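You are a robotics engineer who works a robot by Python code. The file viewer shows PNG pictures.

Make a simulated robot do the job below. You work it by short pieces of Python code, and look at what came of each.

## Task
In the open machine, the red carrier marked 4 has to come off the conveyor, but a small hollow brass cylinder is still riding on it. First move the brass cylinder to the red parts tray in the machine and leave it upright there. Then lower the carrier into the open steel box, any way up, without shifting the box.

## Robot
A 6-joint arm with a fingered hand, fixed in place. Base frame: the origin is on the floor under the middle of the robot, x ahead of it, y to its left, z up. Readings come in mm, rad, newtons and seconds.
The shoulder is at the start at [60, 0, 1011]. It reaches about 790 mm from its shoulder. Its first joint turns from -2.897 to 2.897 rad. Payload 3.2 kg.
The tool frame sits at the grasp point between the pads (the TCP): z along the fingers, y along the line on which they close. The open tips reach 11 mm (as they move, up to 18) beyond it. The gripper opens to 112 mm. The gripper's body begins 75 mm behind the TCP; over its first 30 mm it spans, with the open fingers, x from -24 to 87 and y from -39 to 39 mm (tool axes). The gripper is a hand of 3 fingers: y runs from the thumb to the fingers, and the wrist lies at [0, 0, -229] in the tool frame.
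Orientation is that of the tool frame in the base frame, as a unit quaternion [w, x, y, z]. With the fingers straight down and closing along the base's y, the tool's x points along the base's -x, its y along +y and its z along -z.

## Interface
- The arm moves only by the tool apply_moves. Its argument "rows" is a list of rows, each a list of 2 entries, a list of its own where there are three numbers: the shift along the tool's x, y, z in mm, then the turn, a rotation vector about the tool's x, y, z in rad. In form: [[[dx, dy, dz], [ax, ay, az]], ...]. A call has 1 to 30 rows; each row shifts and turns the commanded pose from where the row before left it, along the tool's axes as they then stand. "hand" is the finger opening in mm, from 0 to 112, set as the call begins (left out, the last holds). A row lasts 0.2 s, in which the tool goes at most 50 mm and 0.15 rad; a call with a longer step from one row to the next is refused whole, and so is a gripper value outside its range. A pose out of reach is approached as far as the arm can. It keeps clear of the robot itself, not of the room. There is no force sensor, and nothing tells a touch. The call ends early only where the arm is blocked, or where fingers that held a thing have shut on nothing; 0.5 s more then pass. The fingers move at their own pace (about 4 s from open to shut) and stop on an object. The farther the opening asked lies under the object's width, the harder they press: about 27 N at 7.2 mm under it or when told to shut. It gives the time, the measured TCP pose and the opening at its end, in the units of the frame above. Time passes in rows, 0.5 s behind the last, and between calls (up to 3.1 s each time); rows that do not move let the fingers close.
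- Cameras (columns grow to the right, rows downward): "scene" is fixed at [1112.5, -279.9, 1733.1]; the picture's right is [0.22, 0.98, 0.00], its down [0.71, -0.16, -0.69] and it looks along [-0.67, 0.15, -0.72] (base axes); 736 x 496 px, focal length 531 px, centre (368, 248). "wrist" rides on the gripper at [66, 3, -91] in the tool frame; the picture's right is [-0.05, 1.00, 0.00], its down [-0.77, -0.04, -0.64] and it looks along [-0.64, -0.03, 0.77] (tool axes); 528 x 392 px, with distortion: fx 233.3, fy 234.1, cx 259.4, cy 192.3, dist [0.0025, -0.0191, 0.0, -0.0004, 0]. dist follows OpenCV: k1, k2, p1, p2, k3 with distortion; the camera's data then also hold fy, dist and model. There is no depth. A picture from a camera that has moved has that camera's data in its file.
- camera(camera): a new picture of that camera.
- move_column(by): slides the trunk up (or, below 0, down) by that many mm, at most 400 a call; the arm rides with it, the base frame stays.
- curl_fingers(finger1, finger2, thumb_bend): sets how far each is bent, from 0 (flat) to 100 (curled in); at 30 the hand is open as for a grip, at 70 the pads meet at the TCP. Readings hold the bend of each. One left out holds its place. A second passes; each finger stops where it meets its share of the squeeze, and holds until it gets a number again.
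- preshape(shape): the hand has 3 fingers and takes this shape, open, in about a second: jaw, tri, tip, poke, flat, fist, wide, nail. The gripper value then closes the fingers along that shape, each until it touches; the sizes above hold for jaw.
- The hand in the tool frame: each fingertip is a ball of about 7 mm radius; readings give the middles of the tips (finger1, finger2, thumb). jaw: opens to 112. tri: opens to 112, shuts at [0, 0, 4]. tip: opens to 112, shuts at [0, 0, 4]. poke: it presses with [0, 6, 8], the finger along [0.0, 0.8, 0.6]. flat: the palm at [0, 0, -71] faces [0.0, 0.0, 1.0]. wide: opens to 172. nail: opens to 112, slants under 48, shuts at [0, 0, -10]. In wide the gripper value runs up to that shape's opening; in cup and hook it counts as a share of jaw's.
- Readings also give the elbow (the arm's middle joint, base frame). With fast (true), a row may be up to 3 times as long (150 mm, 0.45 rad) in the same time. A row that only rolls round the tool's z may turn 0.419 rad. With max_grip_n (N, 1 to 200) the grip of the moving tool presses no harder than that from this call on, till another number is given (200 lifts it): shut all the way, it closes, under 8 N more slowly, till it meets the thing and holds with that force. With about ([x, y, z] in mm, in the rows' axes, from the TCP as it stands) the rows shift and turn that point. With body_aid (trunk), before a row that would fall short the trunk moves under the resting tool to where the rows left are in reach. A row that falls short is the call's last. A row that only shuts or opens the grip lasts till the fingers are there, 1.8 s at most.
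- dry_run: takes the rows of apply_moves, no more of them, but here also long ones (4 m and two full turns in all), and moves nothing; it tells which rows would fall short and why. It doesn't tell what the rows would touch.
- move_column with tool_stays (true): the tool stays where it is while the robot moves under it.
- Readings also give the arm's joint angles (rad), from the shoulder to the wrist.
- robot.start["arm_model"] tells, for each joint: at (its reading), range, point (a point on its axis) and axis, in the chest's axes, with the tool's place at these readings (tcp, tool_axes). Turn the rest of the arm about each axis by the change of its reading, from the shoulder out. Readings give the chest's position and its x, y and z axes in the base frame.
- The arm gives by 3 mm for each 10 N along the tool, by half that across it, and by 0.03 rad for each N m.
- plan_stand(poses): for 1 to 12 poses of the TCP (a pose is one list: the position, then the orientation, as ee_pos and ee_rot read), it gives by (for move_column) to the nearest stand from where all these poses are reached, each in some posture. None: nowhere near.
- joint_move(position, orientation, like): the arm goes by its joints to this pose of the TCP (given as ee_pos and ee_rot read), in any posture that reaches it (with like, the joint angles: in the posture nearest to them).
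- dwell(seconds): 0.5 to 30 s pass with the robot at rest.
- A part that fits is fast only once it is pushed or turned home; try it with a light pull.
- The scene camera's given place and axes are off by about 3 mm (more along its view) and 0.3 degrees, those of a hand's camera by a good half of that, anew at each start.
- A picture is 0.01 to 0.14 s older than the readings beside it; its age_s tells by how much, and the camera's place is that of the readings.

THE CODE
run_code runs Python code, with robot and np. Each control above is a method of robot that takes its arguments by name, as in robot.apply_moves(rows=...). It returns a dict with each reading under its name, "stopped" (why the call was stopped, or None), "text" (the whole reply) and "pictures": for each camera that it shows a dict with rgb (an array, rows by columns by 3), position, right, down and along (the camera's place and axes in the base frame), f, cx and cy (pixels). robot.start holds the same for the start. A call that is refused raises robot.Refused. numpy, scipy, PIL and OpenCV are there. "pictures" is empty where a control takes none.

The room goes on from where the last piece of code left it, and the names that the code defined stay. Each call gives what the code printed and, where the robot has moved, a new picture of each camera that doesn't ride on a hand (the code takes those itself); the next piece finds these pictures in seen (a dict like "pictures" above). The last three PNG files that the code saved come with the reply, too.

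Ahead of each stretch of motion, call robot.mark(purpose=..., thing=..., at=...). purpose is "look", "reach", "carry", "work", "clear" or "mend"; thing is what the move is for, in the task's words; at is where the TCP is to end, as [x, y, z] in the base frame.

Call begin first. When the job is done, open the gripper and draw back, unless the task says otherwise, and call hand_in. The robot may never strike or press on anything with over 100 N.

Request:
begin()

```text
The code runs in /workdir/runs/start0.
time: 0.0
ee_pos: [319.1, -246.9, 1192.8]
ee_rot: [0.0, -0.001, 1.0, -0.001]
gripper_width: 112.1
shape: jaw
bend: [30.0, 30.0, 30.0]
fingertips: [[10.0, 61.4, 5.0], [-10.4, 62.5, 5.1], [-0.9, -63.5, 4.2]]
joint angles: [0.764, 0.374, 0.0, 0.735, -1.943, -2.758, 2.005]
elbow: [159.0, -95.7, 1273.1]
trunk travel left (down, up): [-494.0, 96.0]
chest position: [0.3, 0.1, 1011.6]
chest axes: [[1.0, 0.0, 0.0], [0.0, 1.0, 0.0], [0.0, 0.0, 1.0]]
at 0 s; pictures: scene
```

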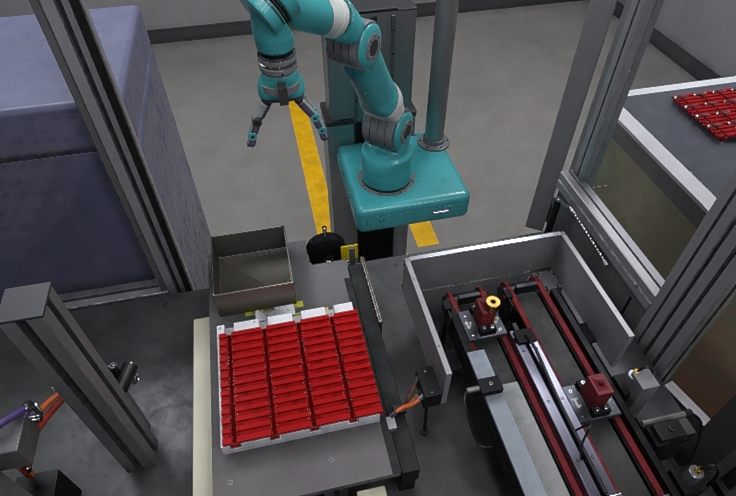

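```python
from PIL import Image
import cv2, json
s=robot.start
for k,v in s.items():
    if k not in('pictures','text'): print(k,v)
for k,v in s['pictures'].items():
    print(k,{a:b for a,b in v.items() if a!='rgb'})
def crop(img,x0,y0,x1,y1,sc,name):
    im=Image.fromarray(img[y0:y1,x0:x1]).resize(((x1-x0)*sc,(y1-y0)*sc),Image.BICUBIC); im.save(name)
S0=s['pictures']['scene']
crop(S0['rgb'],430,260,650,440,5,'a.png')
crop(S0['rgb'],190,210,440,470,4,'b.png')
w=robot.camera(camera='wrist')
W0=w['pictures']['wrist']
print({a:b for a,b in W0.items() if a!='rgb'})
crop(W0['rgb'],0,0,528,392,2,'c.png')
```

```text
stopped None
time 0.0
ee_pos [319.1, -246.9, 1192.8]
ee_rot [0.0, -0.001, 1.0, -0.001]
gripper_width 112.1
shape jaw
bend [30.0, 30.0, 30.0]
fingertips [[10.0, 61.4, 5.0], [-10.4, 62.5, 5.1], [-0.9, -63.5, 4.2]]
joint angles [0.764, 0.374, 0.0, 0.735, -1.943, -2.758, 2.005]
elbow [159.0, -95.7, 1273.1]
trunk travel left (down, up) [-494.0, 96.0]
chest position [0.3, 0.1, 1011.6]
chest axes [[1.0, 0.0, 0.0], [0.0, 1.0, 0.0], [0.0, 0.0, 1.0]]
arm_model {'at': [0.76445, 0.3728, 0.0, 0.73478, -1.9429, -2.75814, 2.00503], 'range': [[-2.86234, 2.86234], [-1.46608, 2.05949], [0.0, 0.0], [0.03491, 2.56563], [-2.86234, 2.86234], [-2.86234, 2.86234], [-3.00197, 3.00197]], 'point': [[60.0, 0.0, -152.2], [60.0, 0.0, 0.1], [83.4, -22.4, 82.7], [160.6, -96.4, 263.2], [203.6, -137.7, 330.8], [318.3, -247.7, 410.2], [318.4, -247.8, 340.2]], 'axis': [[0.0, 0.0, -1.0], [0.6921, 0.7218, 0.0], [0.0, 0.0, 0.0], [0.6921, 0.7218, 0.0], [0.6457, -0.6191, 0.4469], [0.3653, -0.7864, -0.4981], [0.0001, -0.0025, -1.0]], 'slides': [False, False, False, False, False, False, False], 'tcp': [318.4, -248.2, 181.5], 'tool_axes': [[-1.0, -0.0011, -0.0001], [-0.0011, 1.0, -0.0025], [0.0001, -0.0025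, -1.0]]}
scene {'position': array([1112.5, -279.9, 1733.1]), 'right': array([0.2157, 0.9765, 0.    ]), 'down': array([ 0.7062, -0.156 , -0.6907]), 'along': array([-0.6744,  0.149 , -0.7232]), 'f': 530.8, 'cx': 368.0, 'cy': 248.0, 'age_s': 0.057}
wrist {'position': array([ 251.7, -243.8, 1285.3]), 'right': array([ 0.0456,  0.999 , -0.0036]), 'down': array([ 0.7712, -0.0329,  0.6357]), 'along': array([ 0.635 , -0.0318, -0.7719]), 'f': 233.3, 'cx': 259.4, 'cy': 192.3, 'fy': 234.1, 'dist': array([ 0.0025, -0.0191,  0.    , -0.0004,  0.    ]), 'model': 'radial', 'age_s': 0.046}
{'position': array([ 251.7, -243.8, 1285.3]), 'right': array([ 0.0456,  0.999 , -0.0036]), 'down': array([ 0.7712, -0.0329,  0.6357]), 'along': array([ 0.635 , -0.0318, -0.7719]), 'f': 233.3, 'cx': 259.4, 'cy': 192.3, 'fy': 234.1, 'dist': array([ 0.0025, -0.0191,  0.    , -0.0004,  0.    ]), 'model': 'radial', 'age_s': 0.046}
at 0 s; pictures: a.png, b.png, c.png
```

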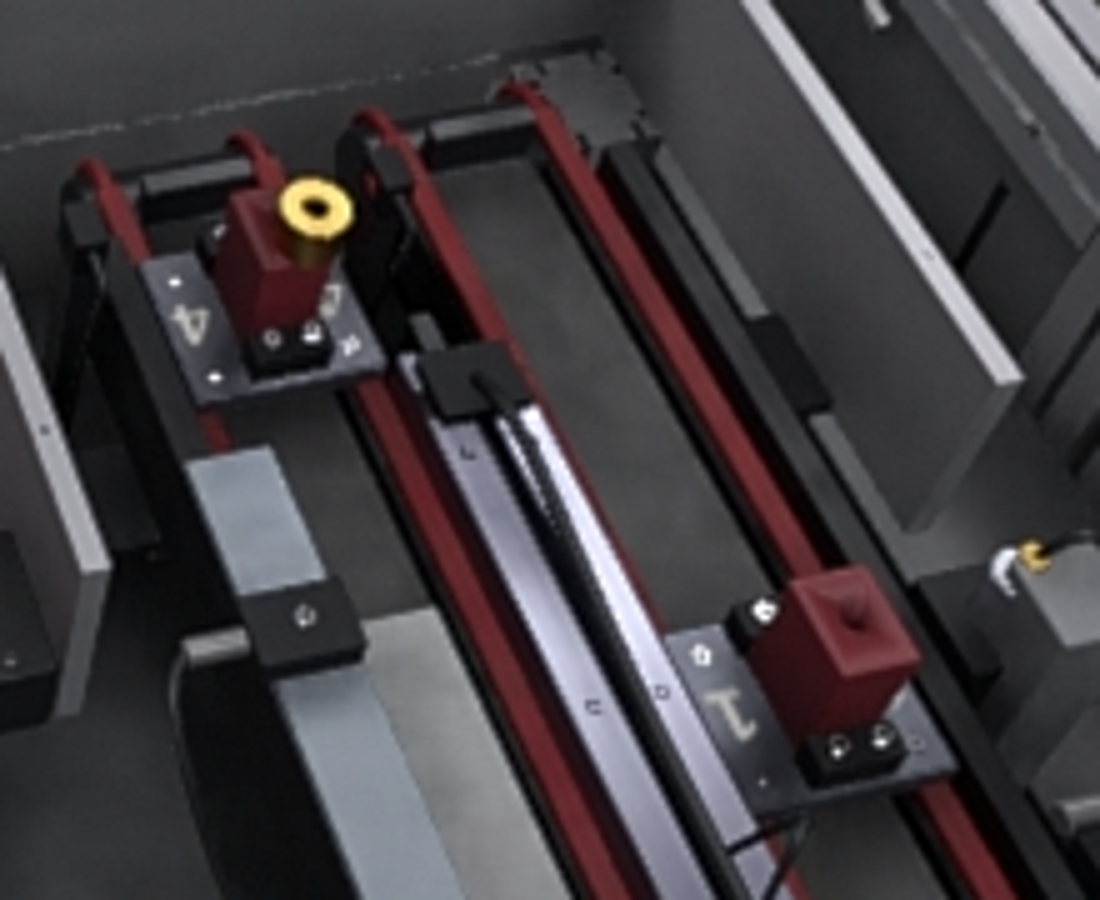

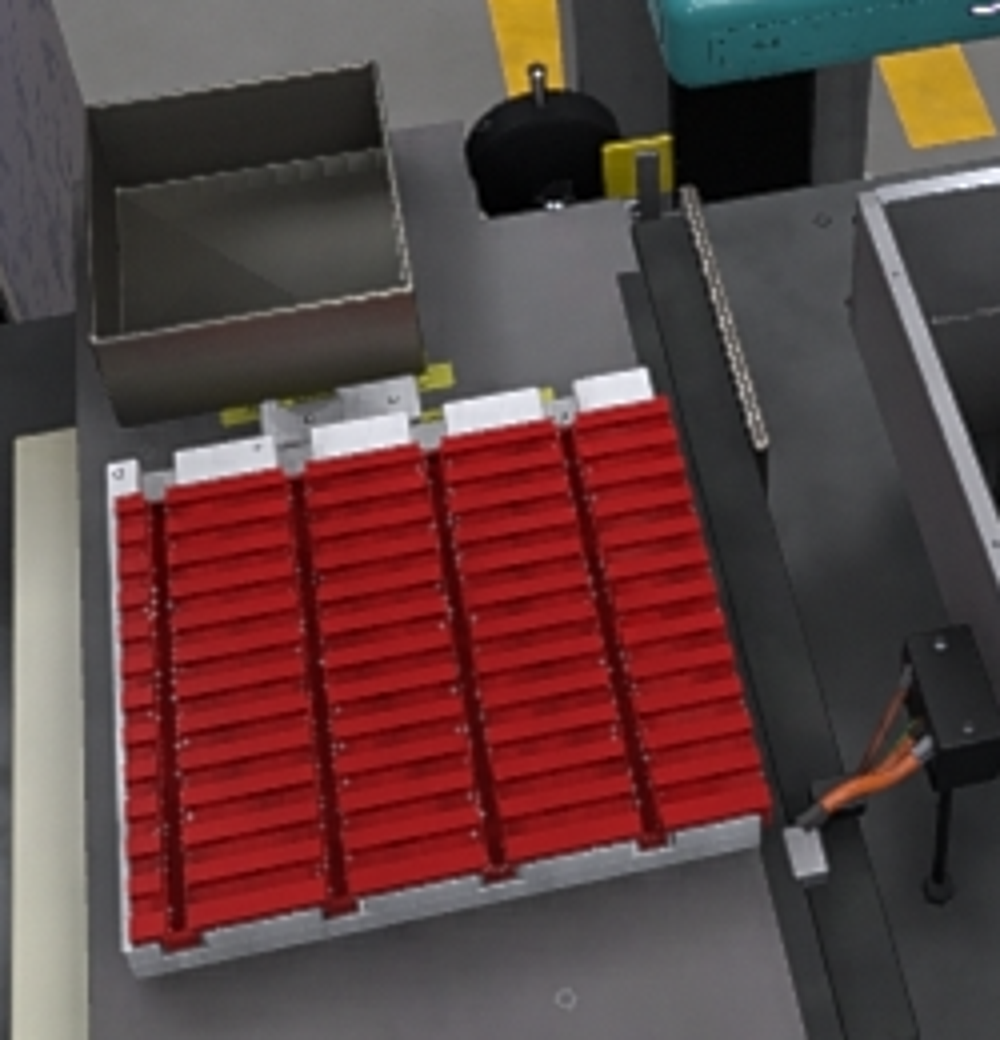

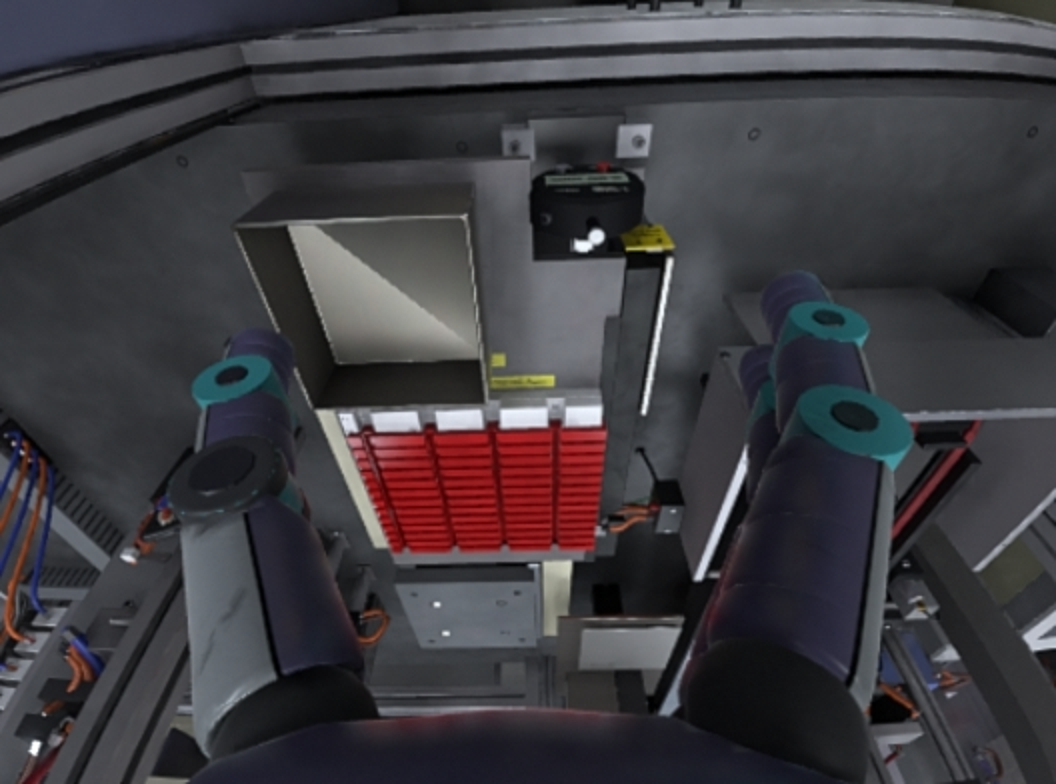

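```python
from scipy.spatial.transform import Rotation as Rot
def ray(c,u,v):
    if 'dist' in c:
        K=np.array([[c['f'],0,c['cx']],[0,c['fy'],c['cy']],[0,0,1]])
        x,y=cv2.undistortPoints(np.array([[[u,v]]],float),K,np.array(c['dist'],float))[0,0]
    else: x,y=(u-c['cx'])/c['f'],(v-c['cy'])/c['f']
    d=c['right']*x+c['down']*y+c['along']
    return np.array(c['position'],float),d/np.linalg.norm(d)
def atz(c,u,v,z):
    o,d=ray(c,u,v); return o+d*(z-o[2])/d[2]
def tri(*obs):
    A=np.zeros((3,3));b=np.zeros(3);rs=[ray(*o) for o in obs]
    for o,d in rs:
        M=np.eye(3)-np.outer(d,d);A+=M;b+=M@o
    p=np.linalg.solve(A,b)
    return p.round(1),[round(float(np.linalg.norm(np.cross(p-o,d))),1) for o,d in rs]
def proj(c,p):
    q=np.atleast_2d(p)-c['position']
    x=q@c['right']/(q@c['along']);y=q@c['down']/(q@c['along'])
    if 'dist' in c:
        k1,k2,p1,p2,k3=c['dist'];r2=x*x+y*y;k=1+k1*r2+k2*r2*r2
        x,y=x*k+2*p1*x*y+p2*(r2+2*x*x),y*k+p1*(r2+2*y*y)+2*p2*x*y
    return np.stack([c['cx']+c['f']*x,c['cy']+c.get('fy',c['f'])*y],1)
from PIL import ImageDraw
def gcrop(c,x0,y0,x1,y1,sc,name,step=10,gamma=1.0,pts=None,lines=None):
    img=c['rgb'][y0:y1,x0:x1]
    img=(255*(img/255.)**gamma).astype(np.uint8)
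    im=Image.fromarray(img).resize(((x1-x0)*sc,(y1-y0)*sc),Image.BICUBIC);d=ImageDraw.Draw(im)
    for x in range((x0//step+1)*step,x1,step):
        X=(x-x0+.5)*sc; d.line([X,0,X,8],fill=(0,255,0)); d.text((X-8,9),str(x),fill=(0,255,0))
        for y in range((y0//step+1)*step,y1,step):
            Y=(y-y0+.5)*sc; d.ellipse([X-1,Y-1,X+1,Y+1],fill=(0,255,0))
    for y in range((y0//step+1)*step,y1,step):
        Y=(y-y0+.5)*sc; d.line([0,Y,8,Y],fill=(0,255,0)); d.text((10,Y-5),str(y),fill=(0,255,0))
    if pts is not None:
        for u,v in proj(c,np.array(pts,float)):
            X=(u-x0+.5)*sc;Y=(v-y0+.5)*sc; d.ellipse([X-2,Y-2,X+2,Y+2],fill=(0,255,255))
    if lines is not None:
        for L in lines:
            d.line([((u-x0+.5)*sc,(v-y0+.5)*sc) for u,v in proj(c,np.array(L,float))],fill=(0,255,255))
    im.save(name)
gcrop(S0,450,280,520,350,14,'a.png',gamma=.7)
gcrop(S0,205,215,365,345,7,'b.png',gamma=.8)
gcrop(W0,110,80,320,290,5,'c.png',gamma=.8)
```

```text
at 0 s; pictures: a.png, b.png, c.png
```

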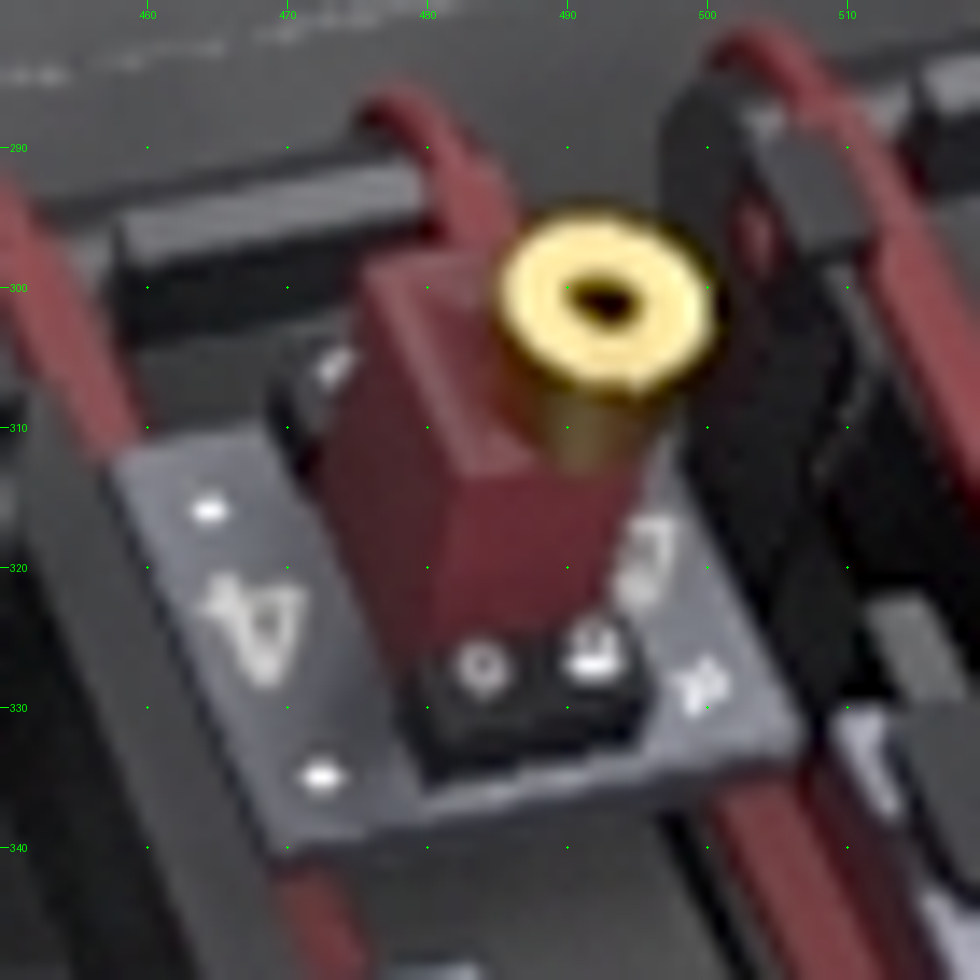

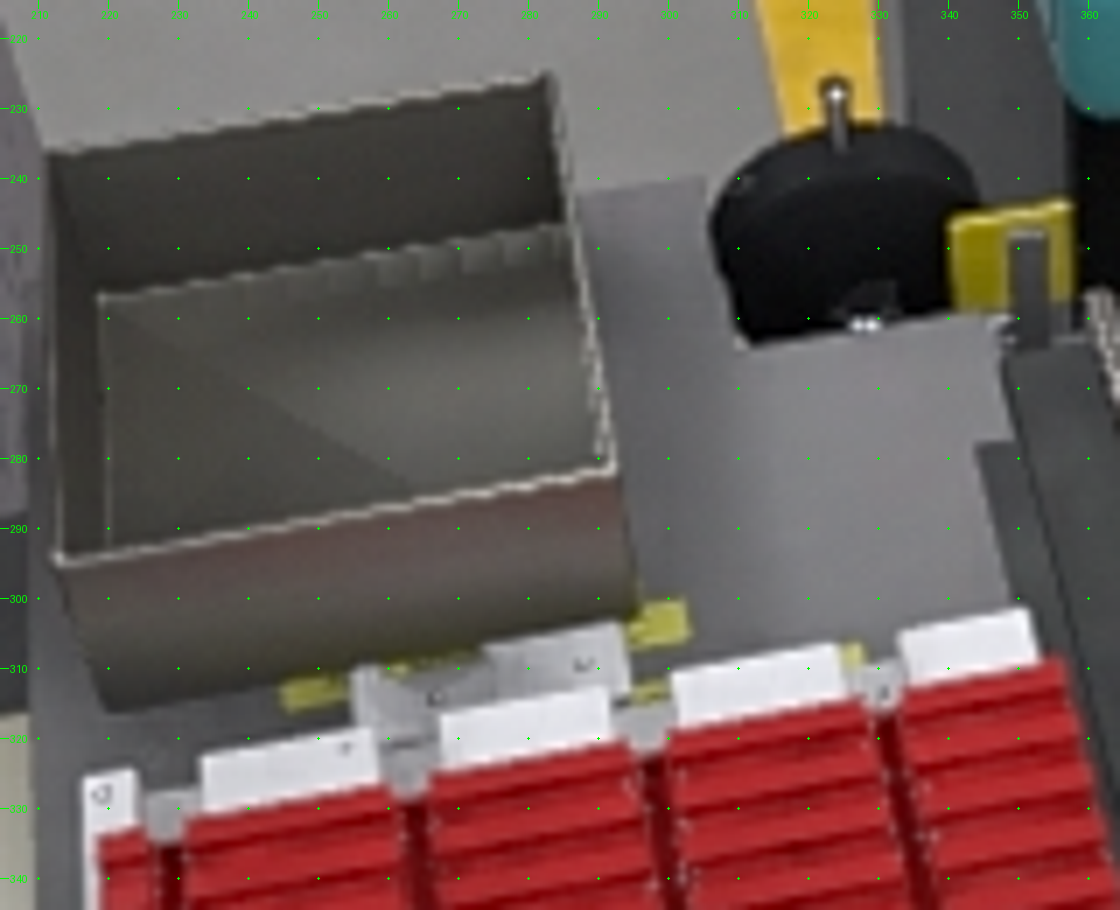

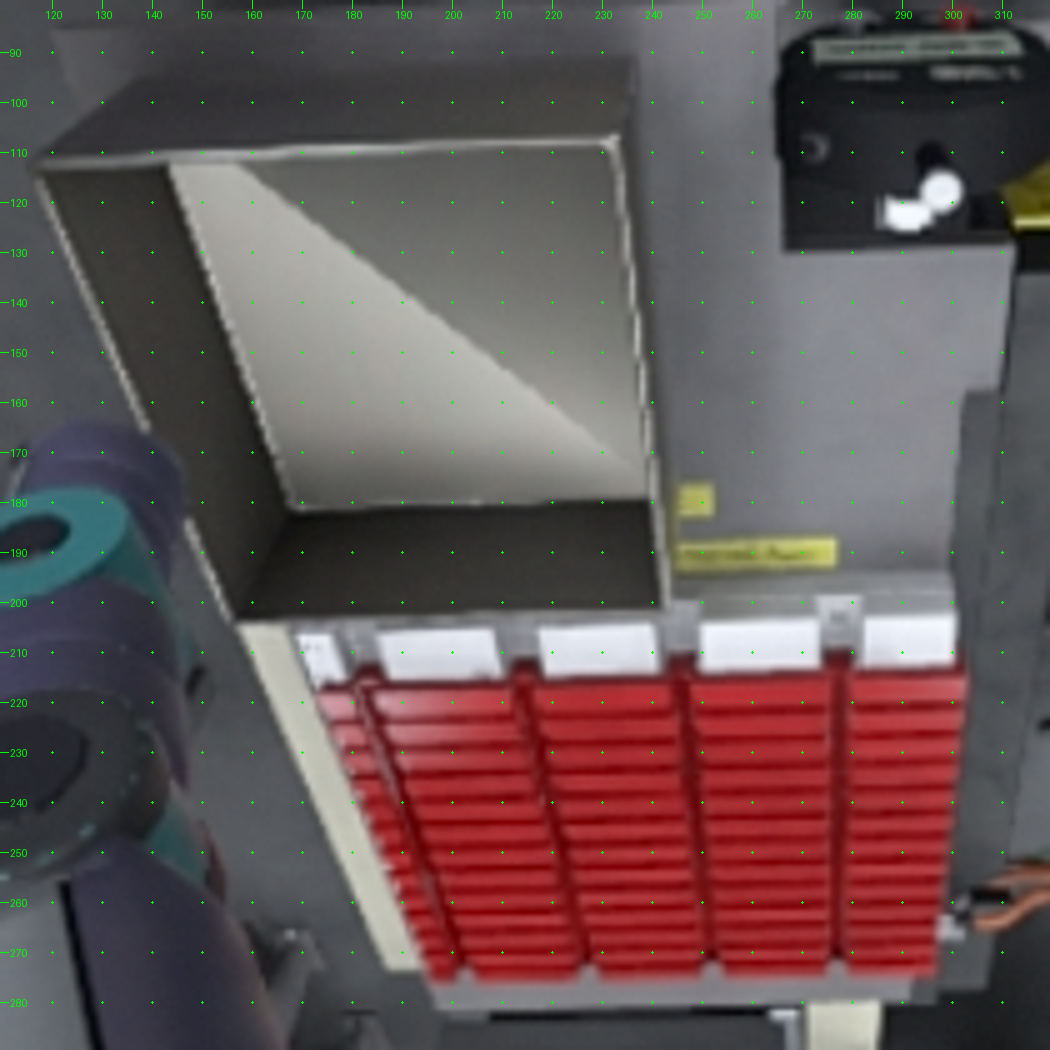

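```python
P={'box near-right(-x,-y)':((211,236.5),(116.5,112.5)),
'box -x,+y':((283,225),(233,107.5)),
'box +x,+y':((292,281.5),(242.5,201.5)),
'box +x,-y':((212.7,294.7),(156,204)),
'tray red -x +y':((356.3,308.5),(303,214)),
'tray red -x -y':((218.5,334),(173,217)),
'tray +x +y':((382,412),(297,274.5)),
'tray +x -y':((222.5,446),(195,276)),
'white1':((351,301.5),(300.5,202.5)),
'white2':((300.3,310.7),(249.5,204)),
'screw':((330.6,313.6),(277,203)),
'knob':((323.8,227.5),(297.7,117.7)),
'wall corner':((405.5,258),(361,174)),
'wall end':((447,374.5),(347,290)),
}
for k,(a,b) in P.items(): print(k,tri((S0,*a),(W0,*b)))
gcrop(S0,210,300,400,460,6,'a.png',gamma=.8)
gcrop(W0,320,120,528,320,5,'c.png',gamma=.8)
gcrop(S0,660,75,736,150,12,'b.png',gamma=.8)
```

```text
box near-right(-x,-y) (array([ 346.4, -418.7, 1013. ]), [0.0, 0.0])
box -x,+y (array([ 346.3, -280.1, 1014.8]), [0.4, 0.4])
box +x,+y (array([ 492.5, -281.3, 1013.7]), [0.8, 0.8])
box +x,-y (array([ 492.2, -418.5, 1013.4]), [0.5, 0.5])
tray red -x +y (array([ 553.6, -178.6,  984.1]), [1.1, 1.1])
tray red -x -y (array([ 553.4, -417.3,  981.7]), [1.2, 1.2])
tray +x +y (array([ 752.3, -179. ,  984.2]), [0.3, 0.3])
tray +x -y (array([ 751.7, -418.4,  982.2]), [3.1, 3.1])
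white1 (array([ 531.3, -183.8,  977.7]), [1.0, 1.0])
white2 (array([ 531.4, -274.8,  977.1]), [0.6, 0.6])
screw (array([ 541.2, -223.9,  966.1]), [1.8, 1.8])
knob (array([ 364.2, -203.3, 1008.8]), [0.0, 0.0])
wall corner (array([467.7, -79.8, 989.8]), [16.5, 16.5])
wall end (array([ 738.5,  -77.9, 1032. ]), [1.0, 1.0])
at 0 s; pictures: a.png, c.png, b.png
```

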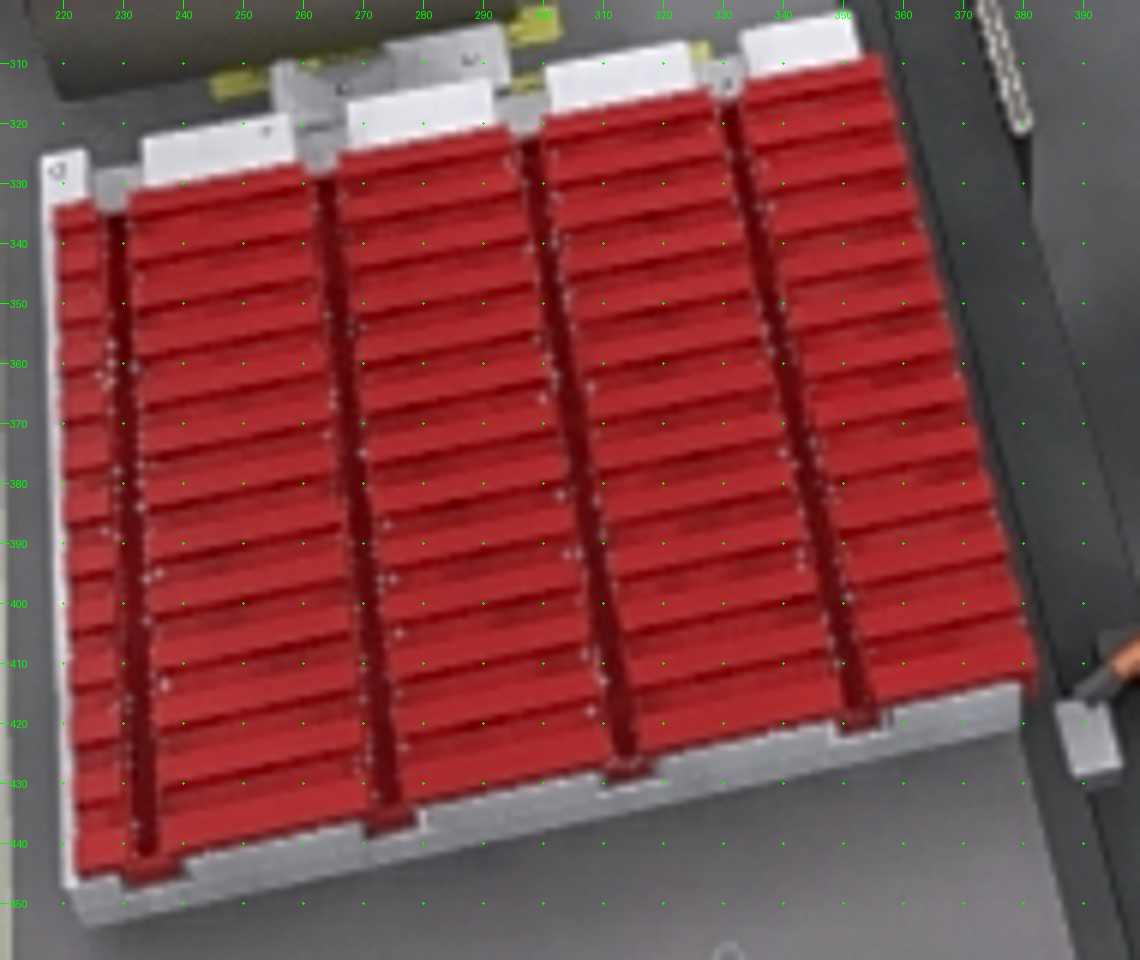

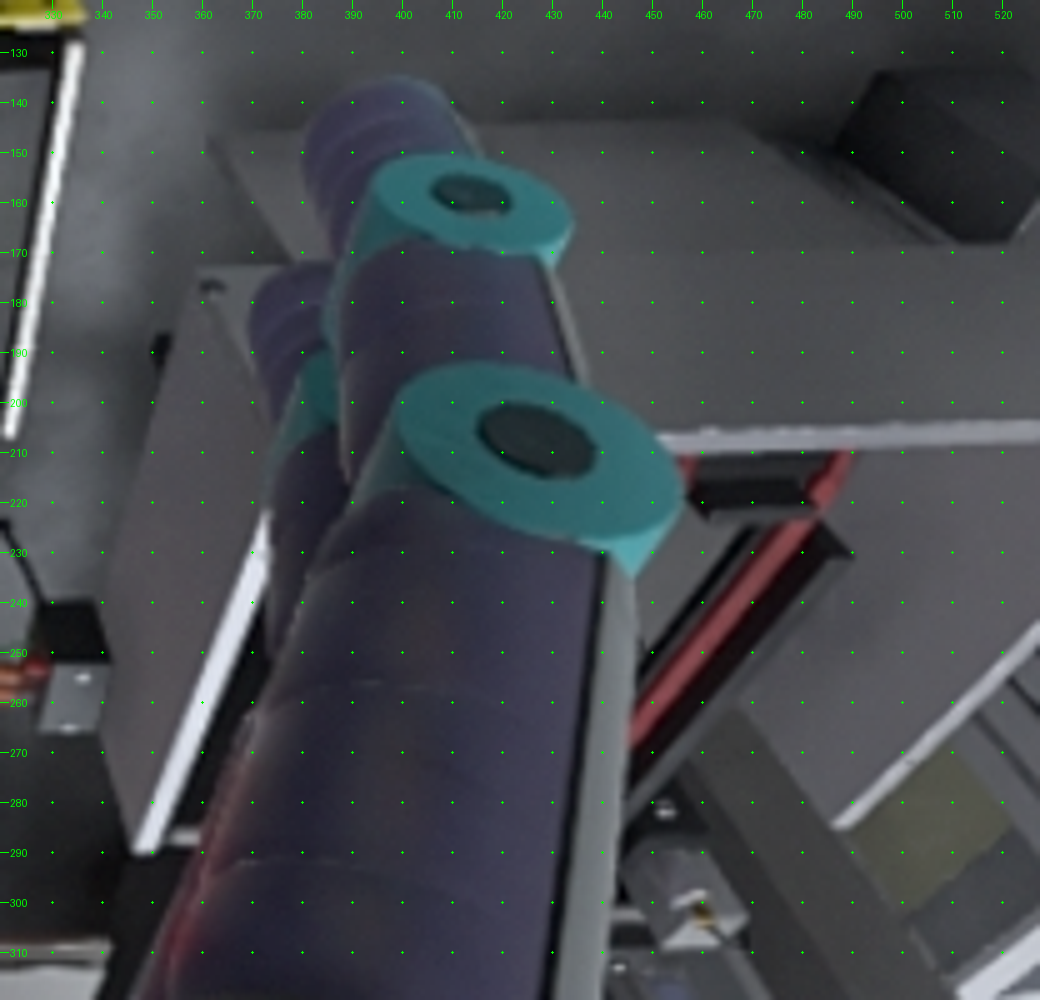

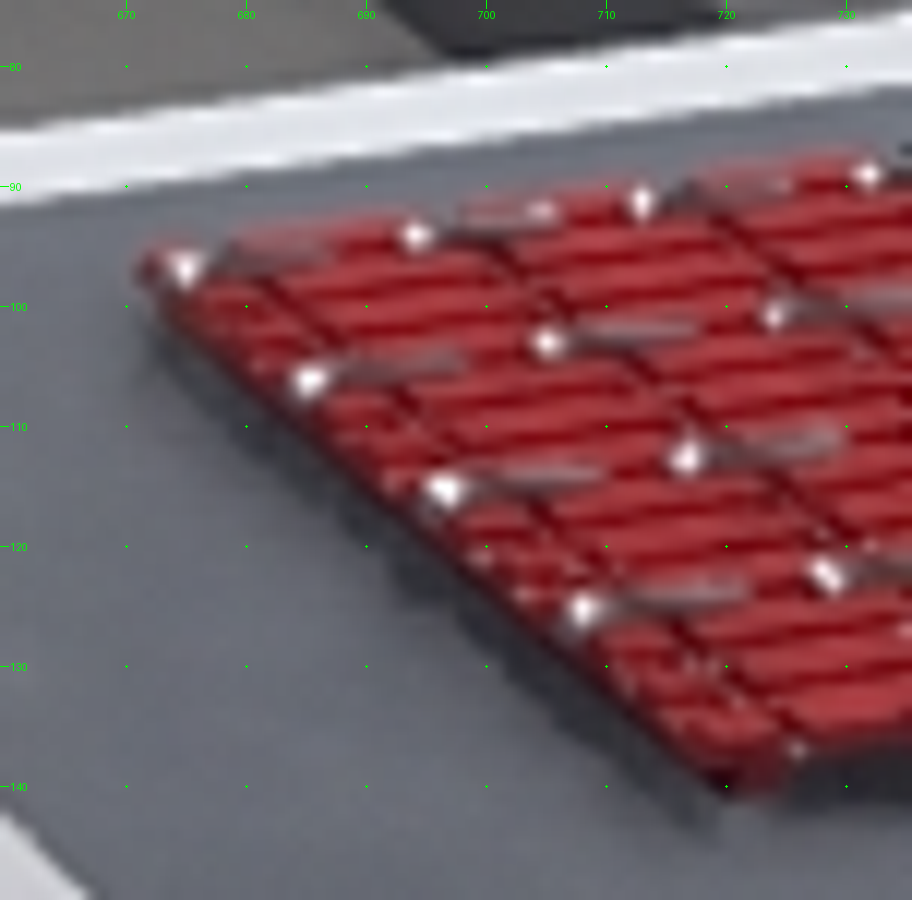

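```python
print('wall far end',tri((S0,632.5,335),(W0,487,285)))
for n,uv in {'wall c1':(405.5,258),'wall c2':(562,232),'wall e1':(447,374.5),'wall e2':(632.5,335)}.items(): print(n,atz(S0,*uv,1032).round(1))
# far belt: line along x
for z in (950,960,970,980,990,1000):
    print(z,'belt S',atz(S0,560,336,z).round(1),atz(S0,580,364,z).round(1),'W',atz(W0,470,237,z).round(1),atz(W0,450,262,z).round(1))
for z in (970,985,1000):
    print(z,[atz(S0,*uv,z).round(1) for uv in [(457.5,312),(469,340),(507,332.5)]])
for z in (1020,1040,1060,1080):
    print(z,[atz(S0,*uv,z).round(1) for uv in [(492.6,301),(485.3,301),(500.3,301),(475.3,298.3),(482.5,313.3)]])
print('box floor',tri((S0,218.7,257),(W0,168,181.5)), [atz(S0,218.7,257,z).round(1) for z in (940,950,960)],[atz(W0,168,181.5,z).round(1) for z in (940,950,960)])
gcrop(S0,555,360,630,435,13,'a.png',gamma=.7)
gcrop(S0,400,0,736,496,2,'b.png',step=50,gamma=.7)
gcrop(S0,0,0,400,496,2,'c.png',step=50,gamma=.7)
```

```text
wall far end (array([ 737.6,  226.1, 1033.8]), [3.5, 3.5])
wall c1 [ 497.4  -75.1 1032. ]
wall c2 [ 496.8  229.8 1032. ]
wall e1 [ 738.2  -76.8 1032. ]
wall e2 [ 734.3  231.4 1032. ]
950 belt S [664.4 165.4 950. ] [723.8 172.4 950. ] W [676.3 206.6 950. ] [771.4 206.1 950. ]
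960 belt S [670.2 159.7 960. ] [728.7 166.7 960. ] W [663.7 193.1 960. ] [755.9 192.7 960. ]
970 belt S [675.9 154.  970. ] [733.7 160.9 970. ] W [651.  179.7 970. ] [740.4 179.2 970. ]
980 belt S [681.6 148.3 980. ] [738.7 155.1 980. ] W [638.3 166.3 980. ] [724.9 165.8 980. ]
990 belt S [687.3 142.7 990. ] [743.6 149.3 990. ] W [625.7 152.8 990. ] [709.4 152.4 990. ]
1000 belt S [ 693.1  137.  1000. ] [ 748.6  143.6 1000. ] W [ 613.   139.4 1000. ] [ 693.9  139.  1000. ]
970 [array([ 5.894e+02, -9.000e-01,  9.700e+02]), array([649.9,  -1.3, 970. ]), array([649.5,  68. , 970. ])]
985 [array([599.6,  -6.4, 985. ]), array([659. ,  -6.8, 985. ]), array([658.6,  61.2, 985. ])]
1000 [array([ 609.9,  -11.9, 1000. ]), array([ 668.1,  -12.2, 1000. ]), array([ 667.7,   54.4, 1000. ])]
1020 [array([ 614.5,   46.6, 1020. ]), array([ 611.8,   34.5, 1020. ]), array([ 617.3,   59.3, 1020. ]), array([ 602.6,   19.9, 1020. ]), array([ 635.1,   20.5, 1020. ])]
1040 [array([ 628.4,   37.4, 1040. ]), array([ 625.8,   25.6, 1040. ]), array([ 631.2,   49.8, 1040. ]), array([ 616.9,   11.5, 1040. ]), array([ 648.5,   12.1, 1040. ])]
1060 [array([ 642.4,   28.2, 1060. ]), array([ 639.9,   16.8, 1060. ]), array([ 645.1,   40.3, 1060. ]), array([ 631.2,    3.1, 1060. ]), array([ 661.9,    3.7, 1060. ])]
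1080 [array([ 656.4,   19.1, 1080. ]), array([ 653.9,    8. , 1080. ]), array([ 659. ,   30.8, 1080. ]), array([ 645.5,   -5.3, 1080. ]), array([ 675.3,   -4.8, 1080. ])]
box floor (array([ 433.6, -389.1, 1036.2]), [12.7, 12.7]) [array([ 332.1, -418.4,  940. ]), array([ 342. , -416.6,  950. ]), array([ 351.8, -414.9,  960. ])] [array([ 502.8, -425.8,  940. ]), array([ 495.5, -420.5,  950. ]), array([ 488.2, -415.2,  960. ])]
at 0 s; pictures: a.png, b.png, c.png
```

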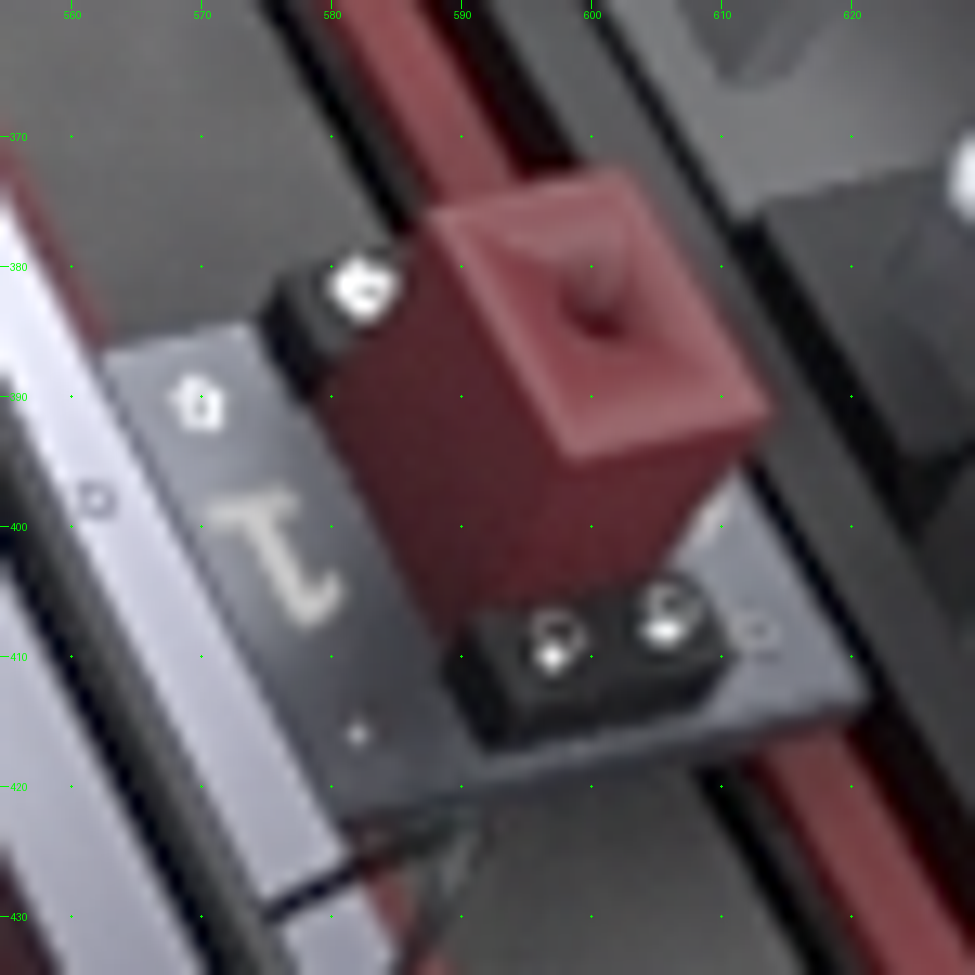

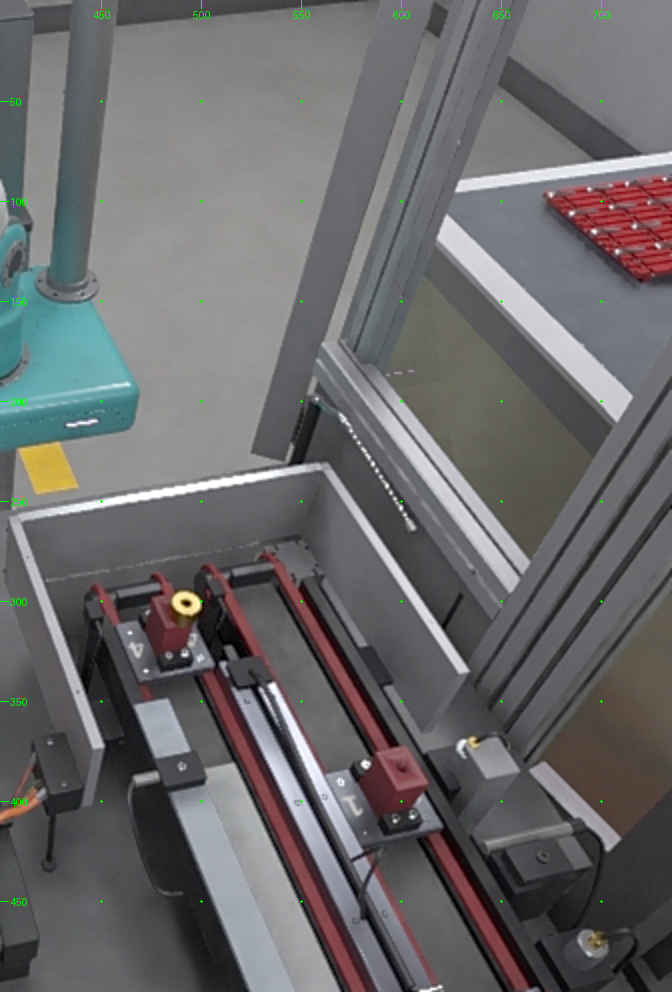

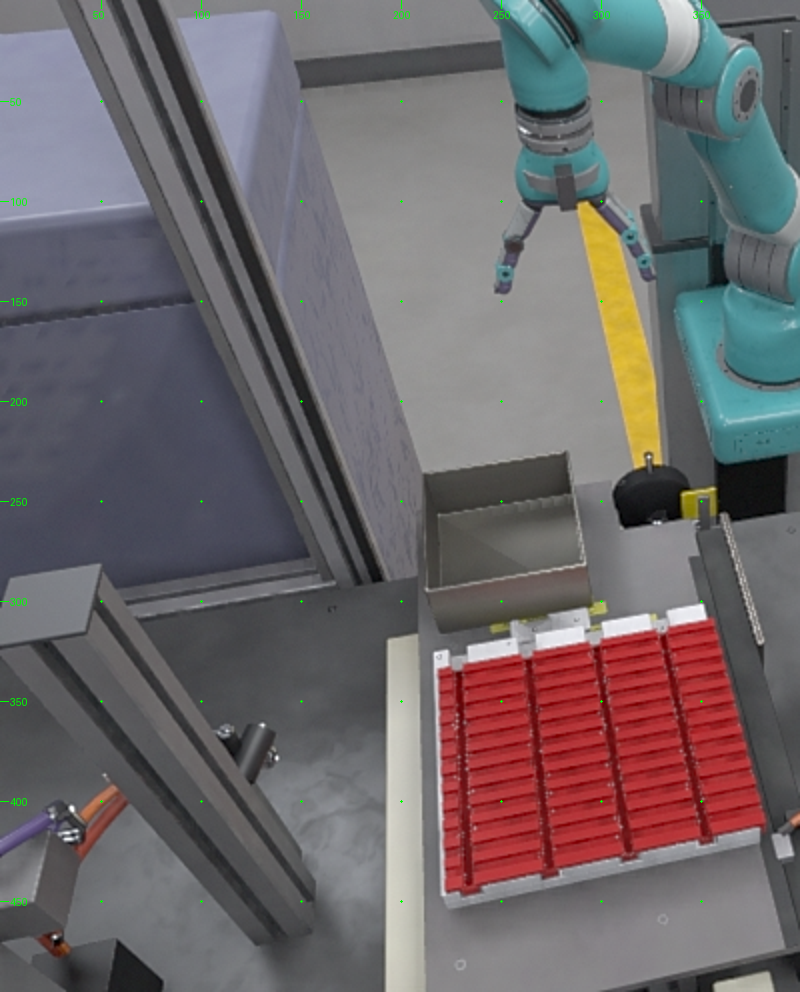

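```python
from scipy.spatial.transform import Slerp
R0=Rot.from_matrix(np.diag([-1.,1,-1]))
def ori(tilt,yaw=0): return Rot.from_euler('z',yaw,degrees=True)*Rot.from_euler('y',-tilt,degrees=True)*R0
def q(R): x,y,z,w=R.as_quat(); return [float(w),float(x),float(y),float(z)]
def RR(r): w,x,y,z=r['ee_rot']; return Rot.from_quat([x,y,z,w])
print(ori(18).as_matrix().round(2))
for t in (10,12,14,16,18,20,25):
    r=robot.plan_stand(poses=[[642,27,1052]+q(ori(t)),[636,24,1090]+q(ori(t)),[636,24,1025]+q(ori(t)),[600,-250,995]+q(ori(t,-20)),[419,-350,995]+q(ori(t,0))])
    print(t,r['text'])
```

```text
[[-0.95  0.    0.31]
 [ 0.    1.    0.  ]
 [-0.31  0.   -0.95]]
10 by: None
12 by: None
14 by: None
16 by: None
18 by: None
20 by: None
25 by: None
at 0 s; pictures: scene
```

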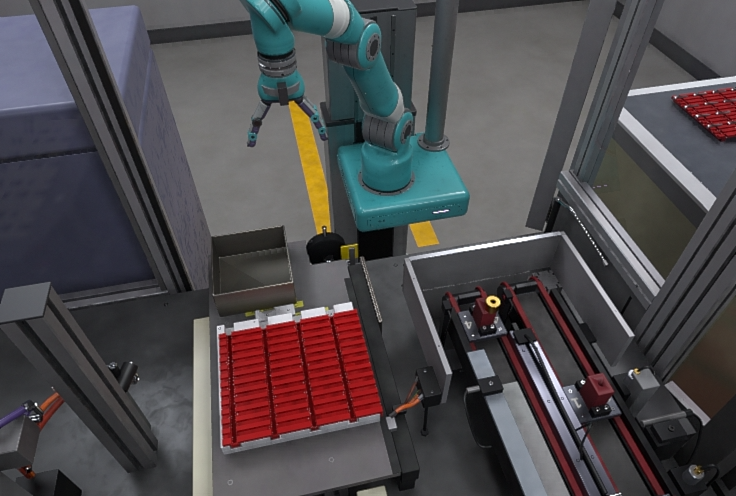

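```python
for t in (0,10,14,18,22,26,30,35):
    out=[]
    for p in [[642,27,1052]+q(ori(t)),[636,24,1090]+q(ori(t)),[636,24,1025]+q(ori(t)),[600,-250,995]+q(ori(t,-20)),[419,-350,995]+q(ori(t,0))]:
        out.append(robot.plan_stand(poses=[p])['text'])
    print(t,out)
AM=robot.start['arm_model']
def fk(j,h):
    Rm=np.eye(3);T=np.zeros(3)
    for i in range(7):
        a=np.array(AM['axis'][i]);p=np.array(AM['point'][i])
        if i==2: continue
        Ri=Rot.from_rotvec(a/np.linalg.norm(a)*(j[i]-AM['at'][i])).as_matrix()
        T=T+Rm@(p-Ri@p);Rm=Rm@Ri
    return Rm@np.array(AM['tcp'])+T+[0,0,h],Rot.from_matrix(Rm@np.array(AM['tool_axes']).T)
from scipy.optimize import least_squares
idx=[0,1,3,4,5,6];RG=np.array(AM['range'])
def ik(p,R,h,j0):
    def f(x):
        j=np.zeros(7);j[idx]=x;pp,Rr=fk(j,h)
        return np.r_[pp-p,300*(R.inv()*Rr).as_rotvec()]
    r=least_squares(f,np.clip(np.array(j0)[idx],RG[idx,0]+1e-4,RG[idx,1]-1e-4),bounds=(RG[idx,0],RG[idx,1]))
    j=np.zeros(7);j[idx]=r.x
    return j,np.linalg.norm(r.fun)
for t in (14,18,22,26,30):
    j=AM['at']
    for p,R in [([450,-100,1150],ori(t)),([642,27,1052],ori(t)),([636,24,1090],ori(t)),([636,24,1025],ori(t)),([600,-250,995],ori(t,-20)),([419,-350,995],ori(t))]:
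        j,e=ik(np.array(p),R,1101,j);print(t,p,j.round(2),round(e,1))
```

```text
0 ['by: None', 'by: None', 'by: None', 'by: None', 'by: None']
10 ['by: None', 'by: None', 'by: None', 'by: None', 'by: 0.0']
14 ['by: None', 'by: None', 'by: None', 'by: None', 'by: 0.0']
18 ['by: None', 'by: None', 'by: None', 'by: None', 'by: 0.0']
22 ['by: None', 'by: None', 'by: None', 'by: None', 'by: 0.0']
26 ['by: None', 'by: None', 'by: 0.0', 'by: 0.0', 'by: 0.0']
30 ['by: 0.0', 'by: None', 'by: 0.0', 'by: 0.0', 'by: 0.0']
35 ['by: 0.0', 'by: 0.0', 'by: 0.0', 'by: 0.0', 'by: 0.0']
14 [450, -100, 1150] [ 0.29  0.18  0.    1.57 -2.68 -1.36  1.64] 0.0
14 [642, 27, 1052] [-0.05  1.    0.    0.54 -2.67 -1.62  2.11] 0.0
14 [636, 24, 1090] [-0.05  1.07  0.    0.24 -2.53 -1.92  2.24] 0.9
14 [636, 24, 1025] [-0.05  0.93  0.    0.78 -2.75 -1.4   2.02] 0.0
14 [600, -250, 995] [ 0.44  1.08  0.    0.6  -2.7  -1.45  1.89] 0.0
14 [419, -350, 995] [ 0.86  0.7   0.    1.35 -2.61 -1.11  0.89] 0.0
18 [450, -100, 1150] [ 0.3   0.13  0.    1.65 -2.69 -1.24  1.57] 0.0
18 [642, 27, 1052] [-0.05  0.87  0.    0.81 -2.78 -1.35  2.01] 0.0
18 [636, 24, 1090] [-0.05  0.85  0.    0.7  -2.72 -1.51  2.06] 0.0
18 [636, 24, 1025] [-0.05  0.85  0.    0.96 -2.83 -1.19  1.95] 0.0
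18 [600, -250, 995] [ 0.45  0.97  0.    0.84 -2.78 -1.2   1.79] 0.0
18 [419, -350, 995] [ 0.88  0.67  0.    1.42 -2.55 -1.02  0.78] 0.0
22 [450, -100, 1150] [ 0.32  0.08  0.    1.73 -2.69 -1.13  1.5 ] 0.0
22 [642, 27, 1052] [-0.05  0.79  0.    0.99 -2.85 -1.15  1.95] 0.0
22 [636, 24, 1090] [-0.05  0.76  0.    0.91 -2.8  -1.29  1.98] 0.0
22 [636, 24, 1025] [-0.04  0.79  0.    1.08 -2.86 -1.04  1.89] 5.4
22 [600, -250, 995] [ 0.45  0.89  0.    1.01 -2.83 -1.    1.71] 0.0
22 [419, -350, 995] [ 0.91  0.64  0.    1.49 -2.47 -0.95  0.65] 0.0
26 [450, -100, 1150] [ 0.33  0.04  0.    1.81 -2.68 -1.01  1.42] 0.0
26 [642, 27, 1052] [-0.04  0.75  0.    1.09 -2.86 -1.01  1.87] 8.7
26 [636, 24, 1090] [-0.05  0.69  0.    1.06 -2.86 -1.11  1.93] 1.6
26 [636, 24, 1025] [-0.02  0.74  0.    1.19 -2.86 -0.89  1.8 ] 13.8
26 [600, -250, 995] [ 0.45  0.84  0.    1.15 -2.86 -0.82  1.64] 0.0
26 [419, -350, 995] [ 0.93  0.63  0.    1.55 -2.37 -0.89  0.51] 0.0
30 [450, -100, 1150] [ 0.35  0.    0.    1.88 -2.66 -0.9   1.33] 0.0
30 [642, 27, 1052] [-0.03  0.69  0.    1.21 -2.86 -0.85  1.77] 16.4
30 [636, 24, 1090] [-0.03  0.64  0.    1.16 -2.86 -0.97  1.84] 10.8
30 [636, 24, 1025] [-0.01  0.69  0.    1.32 -2.86 -0.71  1.69] 19.1
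30 [600, -250, 995] [ 0.46  0.79  0.    1.26 -2.86 -0.66  1.55] 1.6
30 [419, -350, 995] [ 0.96  0.61  0.    1.6  -2.25 -0.84  0.36] 0.0
at 0 s; pictures: scene
```

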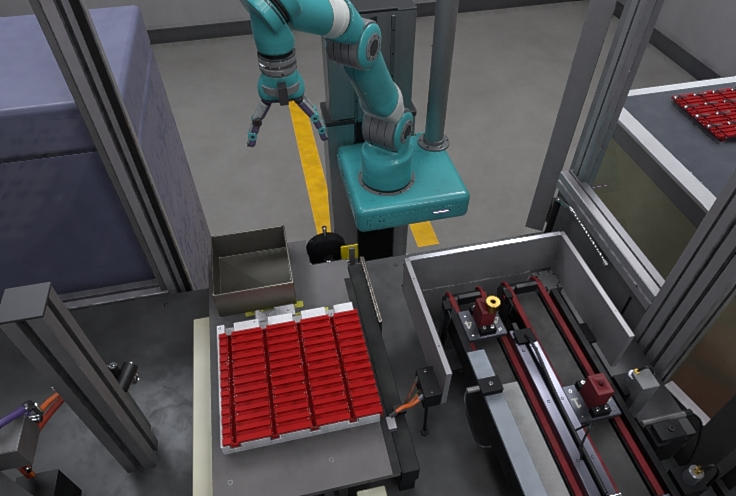

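```python
ST=robot.start
def pose(): return np.array(ST['ee_pos'],float),RR(ST)
def show(r):
    print({k:r[k] for k in ('stopped','time','ee_pos','gripper_width','bend','fingertips','joint angles','chest position') if k in r})
    M=RR(r).as_matrix(); print('x',M[:,0].round(3),'y',M[:,1].round(3),'z',M[:,2].round(3))
from scipy.interpolate import PchipInterpolator
def plan(wps,v=35,w=0.10,start=None,acc=12,vend=None):
    # wps: list of (pos, Rot); a smooth path through them with eased speed
    p0,Ra=start if start is not None else pose()
    Ps=np.array([p0]+[np.array(a,float) for a,_ in wps]);Rs=Rot.concatenate([Ra]+[b for _,b in wps])
    d=[max(np.linalg.norm(Ps[i+1]-Ps[i]),(Rs[i].inv()*Rs[i+1]).magnitude()*v/w,1e-3) for i in range(len(wps))]
    s=np.r_[0,np.cumsum(d)];L=s[-1]
    fp=PchipInterpolator(s,Ps);fr=Slerp(s,Rs)
    n=1
    while True:
        sp=np.array([min(v,acc*(i+1),(vend or acc)*(n-i)) for i in range(n)],float)
        if sp.sum()>=L: break
        n+=1
    ss=np.clip(np.cumsum(sp)*L/sp.sum(),0,L)
    rows=[];pp,Rp=p0,Ra;poses=[]
    for x in ss:
        p,R=fp(x),fr(x)
        rows.append([[float(a) for a in Rp.inv().apply(p-pp)],[float(a) for a in (Rp.inv()*R).as_rotvec()]]);pp,Rp=p,R;poses.append((p,R))
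    return rows,poses
def check(poses,every=3):
    j=ST['joint angles']
    for i,(p,R) in enumerate(poses):
        j,e=ik(p,R,ST['chest position'][2],j)
        if i%every==0 or i==len(poses)-1 or e>.5: print(i,p.round(0),j.round(2),round(e,1))
def go(wps,hand=None,grip=None,**k):
    global ST
    rows,_=plan(wps,**k);a={}
    if hand is not None:a['hand']=hand
    if grip is not None:a['max_grip_n']=grip
    ST=robot.apply_moves(rows=rows,**a);show(ST);return ST
def wrist(): return robot.camera(camera='wrist')['pictures']['wrist']
def scene(): return robot.camera(camera='scene')['pictures']['scene']
robot.mark(purpose='reach',thing='brass cylinder',at=[605,25,1125])
ST=robot.move_column(by=90,tool_stays=True);show(ST)
rows,poses=plan([([500,-70,1165],ori(13)),([605,25,1125],ori(17))])
check(poses)
print(robot.dry_run(rows=rows)['text'])
rows2,_=plan([([642,27,1052],ori(17)),([642,27,1085],ori(17))],start=poses[-1])
print(robot.dry_run(rows=rows+rows2)['text'])
```

```text
{'stopped': None, 'time': 1.9, 'ee_pos': [318.3, -249.1, 1192.8], 'gripper_width': 112.1, 'bend': [30.0, 30.0, 30.0], 'fingertips': [[10.0, 61.4, 5.0], [-10.4, 62.5, 5.1], [-0.9, -63.5, 4.2]], 'joint angles': [0.764, 0.22, 0.0, 1.325, -2.51, -1.944, 1.438], 'chest position': [-0.5, 1.2, 1098.9]}
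x [-1.    -0.002  0.   ] y [-0.002  1.    -0.002] z [ 0.    -0.002 -1.   ]
0 [ 326. -241. 1193.] [ 0.74  0.22  0.    1.33 -2.51 -1.94  1.46] 0.0
3 [ 390. -176. 1187.] [ 0.52  0.21  0.    1.36 -2.54 -1.8   1.61] 0.0
6 [ 461. -107. 1174.] [ 0.29  0.28  0.    1.33 -2.6  -1.63  1.76] 0.0
9 [ 533.  -40. 1156.] [ 0.1   0.44  0.    1.17 -2.67 -1.53  1.92] 0.0
12 [ 597.   18. 1129.] [-0.04  0.67  0.    0.88 -2.7  -1.55  2.06] 0.0
13 [ 605.   25. 1125.] [-0.05  0.71  0.    0.82 -2.7  -1.56  2.08] 0.0
every row is in reach
fingertips at the last pose, as now bent (base frame): [[597.0, 88.0, 1117.0], [617.0, 88.0, 1123.0], [606.0, -37.0, 1121.0]]
every row is in reach
fingertips at the last pose, as now bent (base frame): [[635.0, 89.0, 1077.0], [654.0, 89.0, 1083.0], [644.0, -36.0, 1081.0]]
at 2 s; pictures: scene
```

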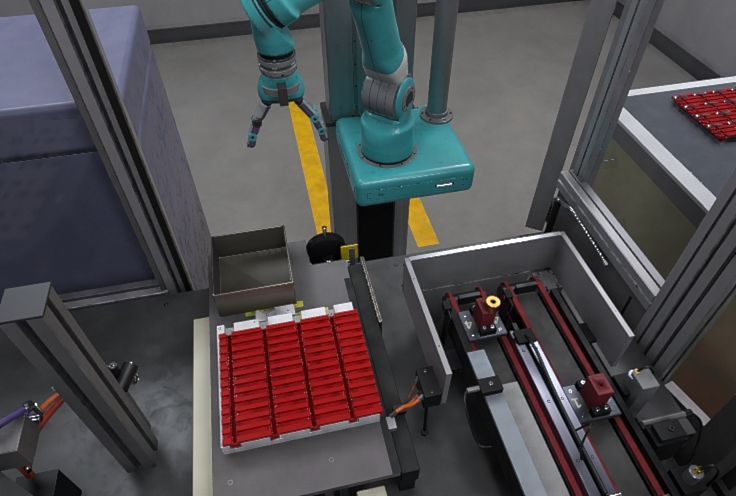

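```python
W0b=wrist()
robot.mark(purpose='reach',thing='brass cylinder',at=[605,25,1125])
go([([500,-70,1165],ori(13)),([605,25,1125],ori(17))],hand=60)
W1=wrist();S1=scene();ST1=ST
gcrop(W1,0,0,528,392,2,'a.png',step=50,gamma=.8)
gcrop(W1,210,90,320,210,8,'b.png',gamma=.8)
```

```text
{'stopped': None, 'time': 5.0, 'ee_pos': [605.4, 27.1, 1123.6], 'gripper_width': 59.2, 'bend': [49.0, 49.0, 49.0], 'fingertips': [[9.4, 36.3, 5.2], [-10.2, 36.3, 5.2], [0.7, -37.3, 3.0]], 'joint angles': [-0.054, 0.717, 0.0, 0.819, -2.697, -1.566, 2.091], 'chest position': [-0.6, 1.3, 1098.9]}
x [-0.957  0.004 -0.289] y [ 0.004  1.    -0.001] z [ 0.289 -0.003 -0.957]
at 5 s; pictures: scene, a.png, b.png
```

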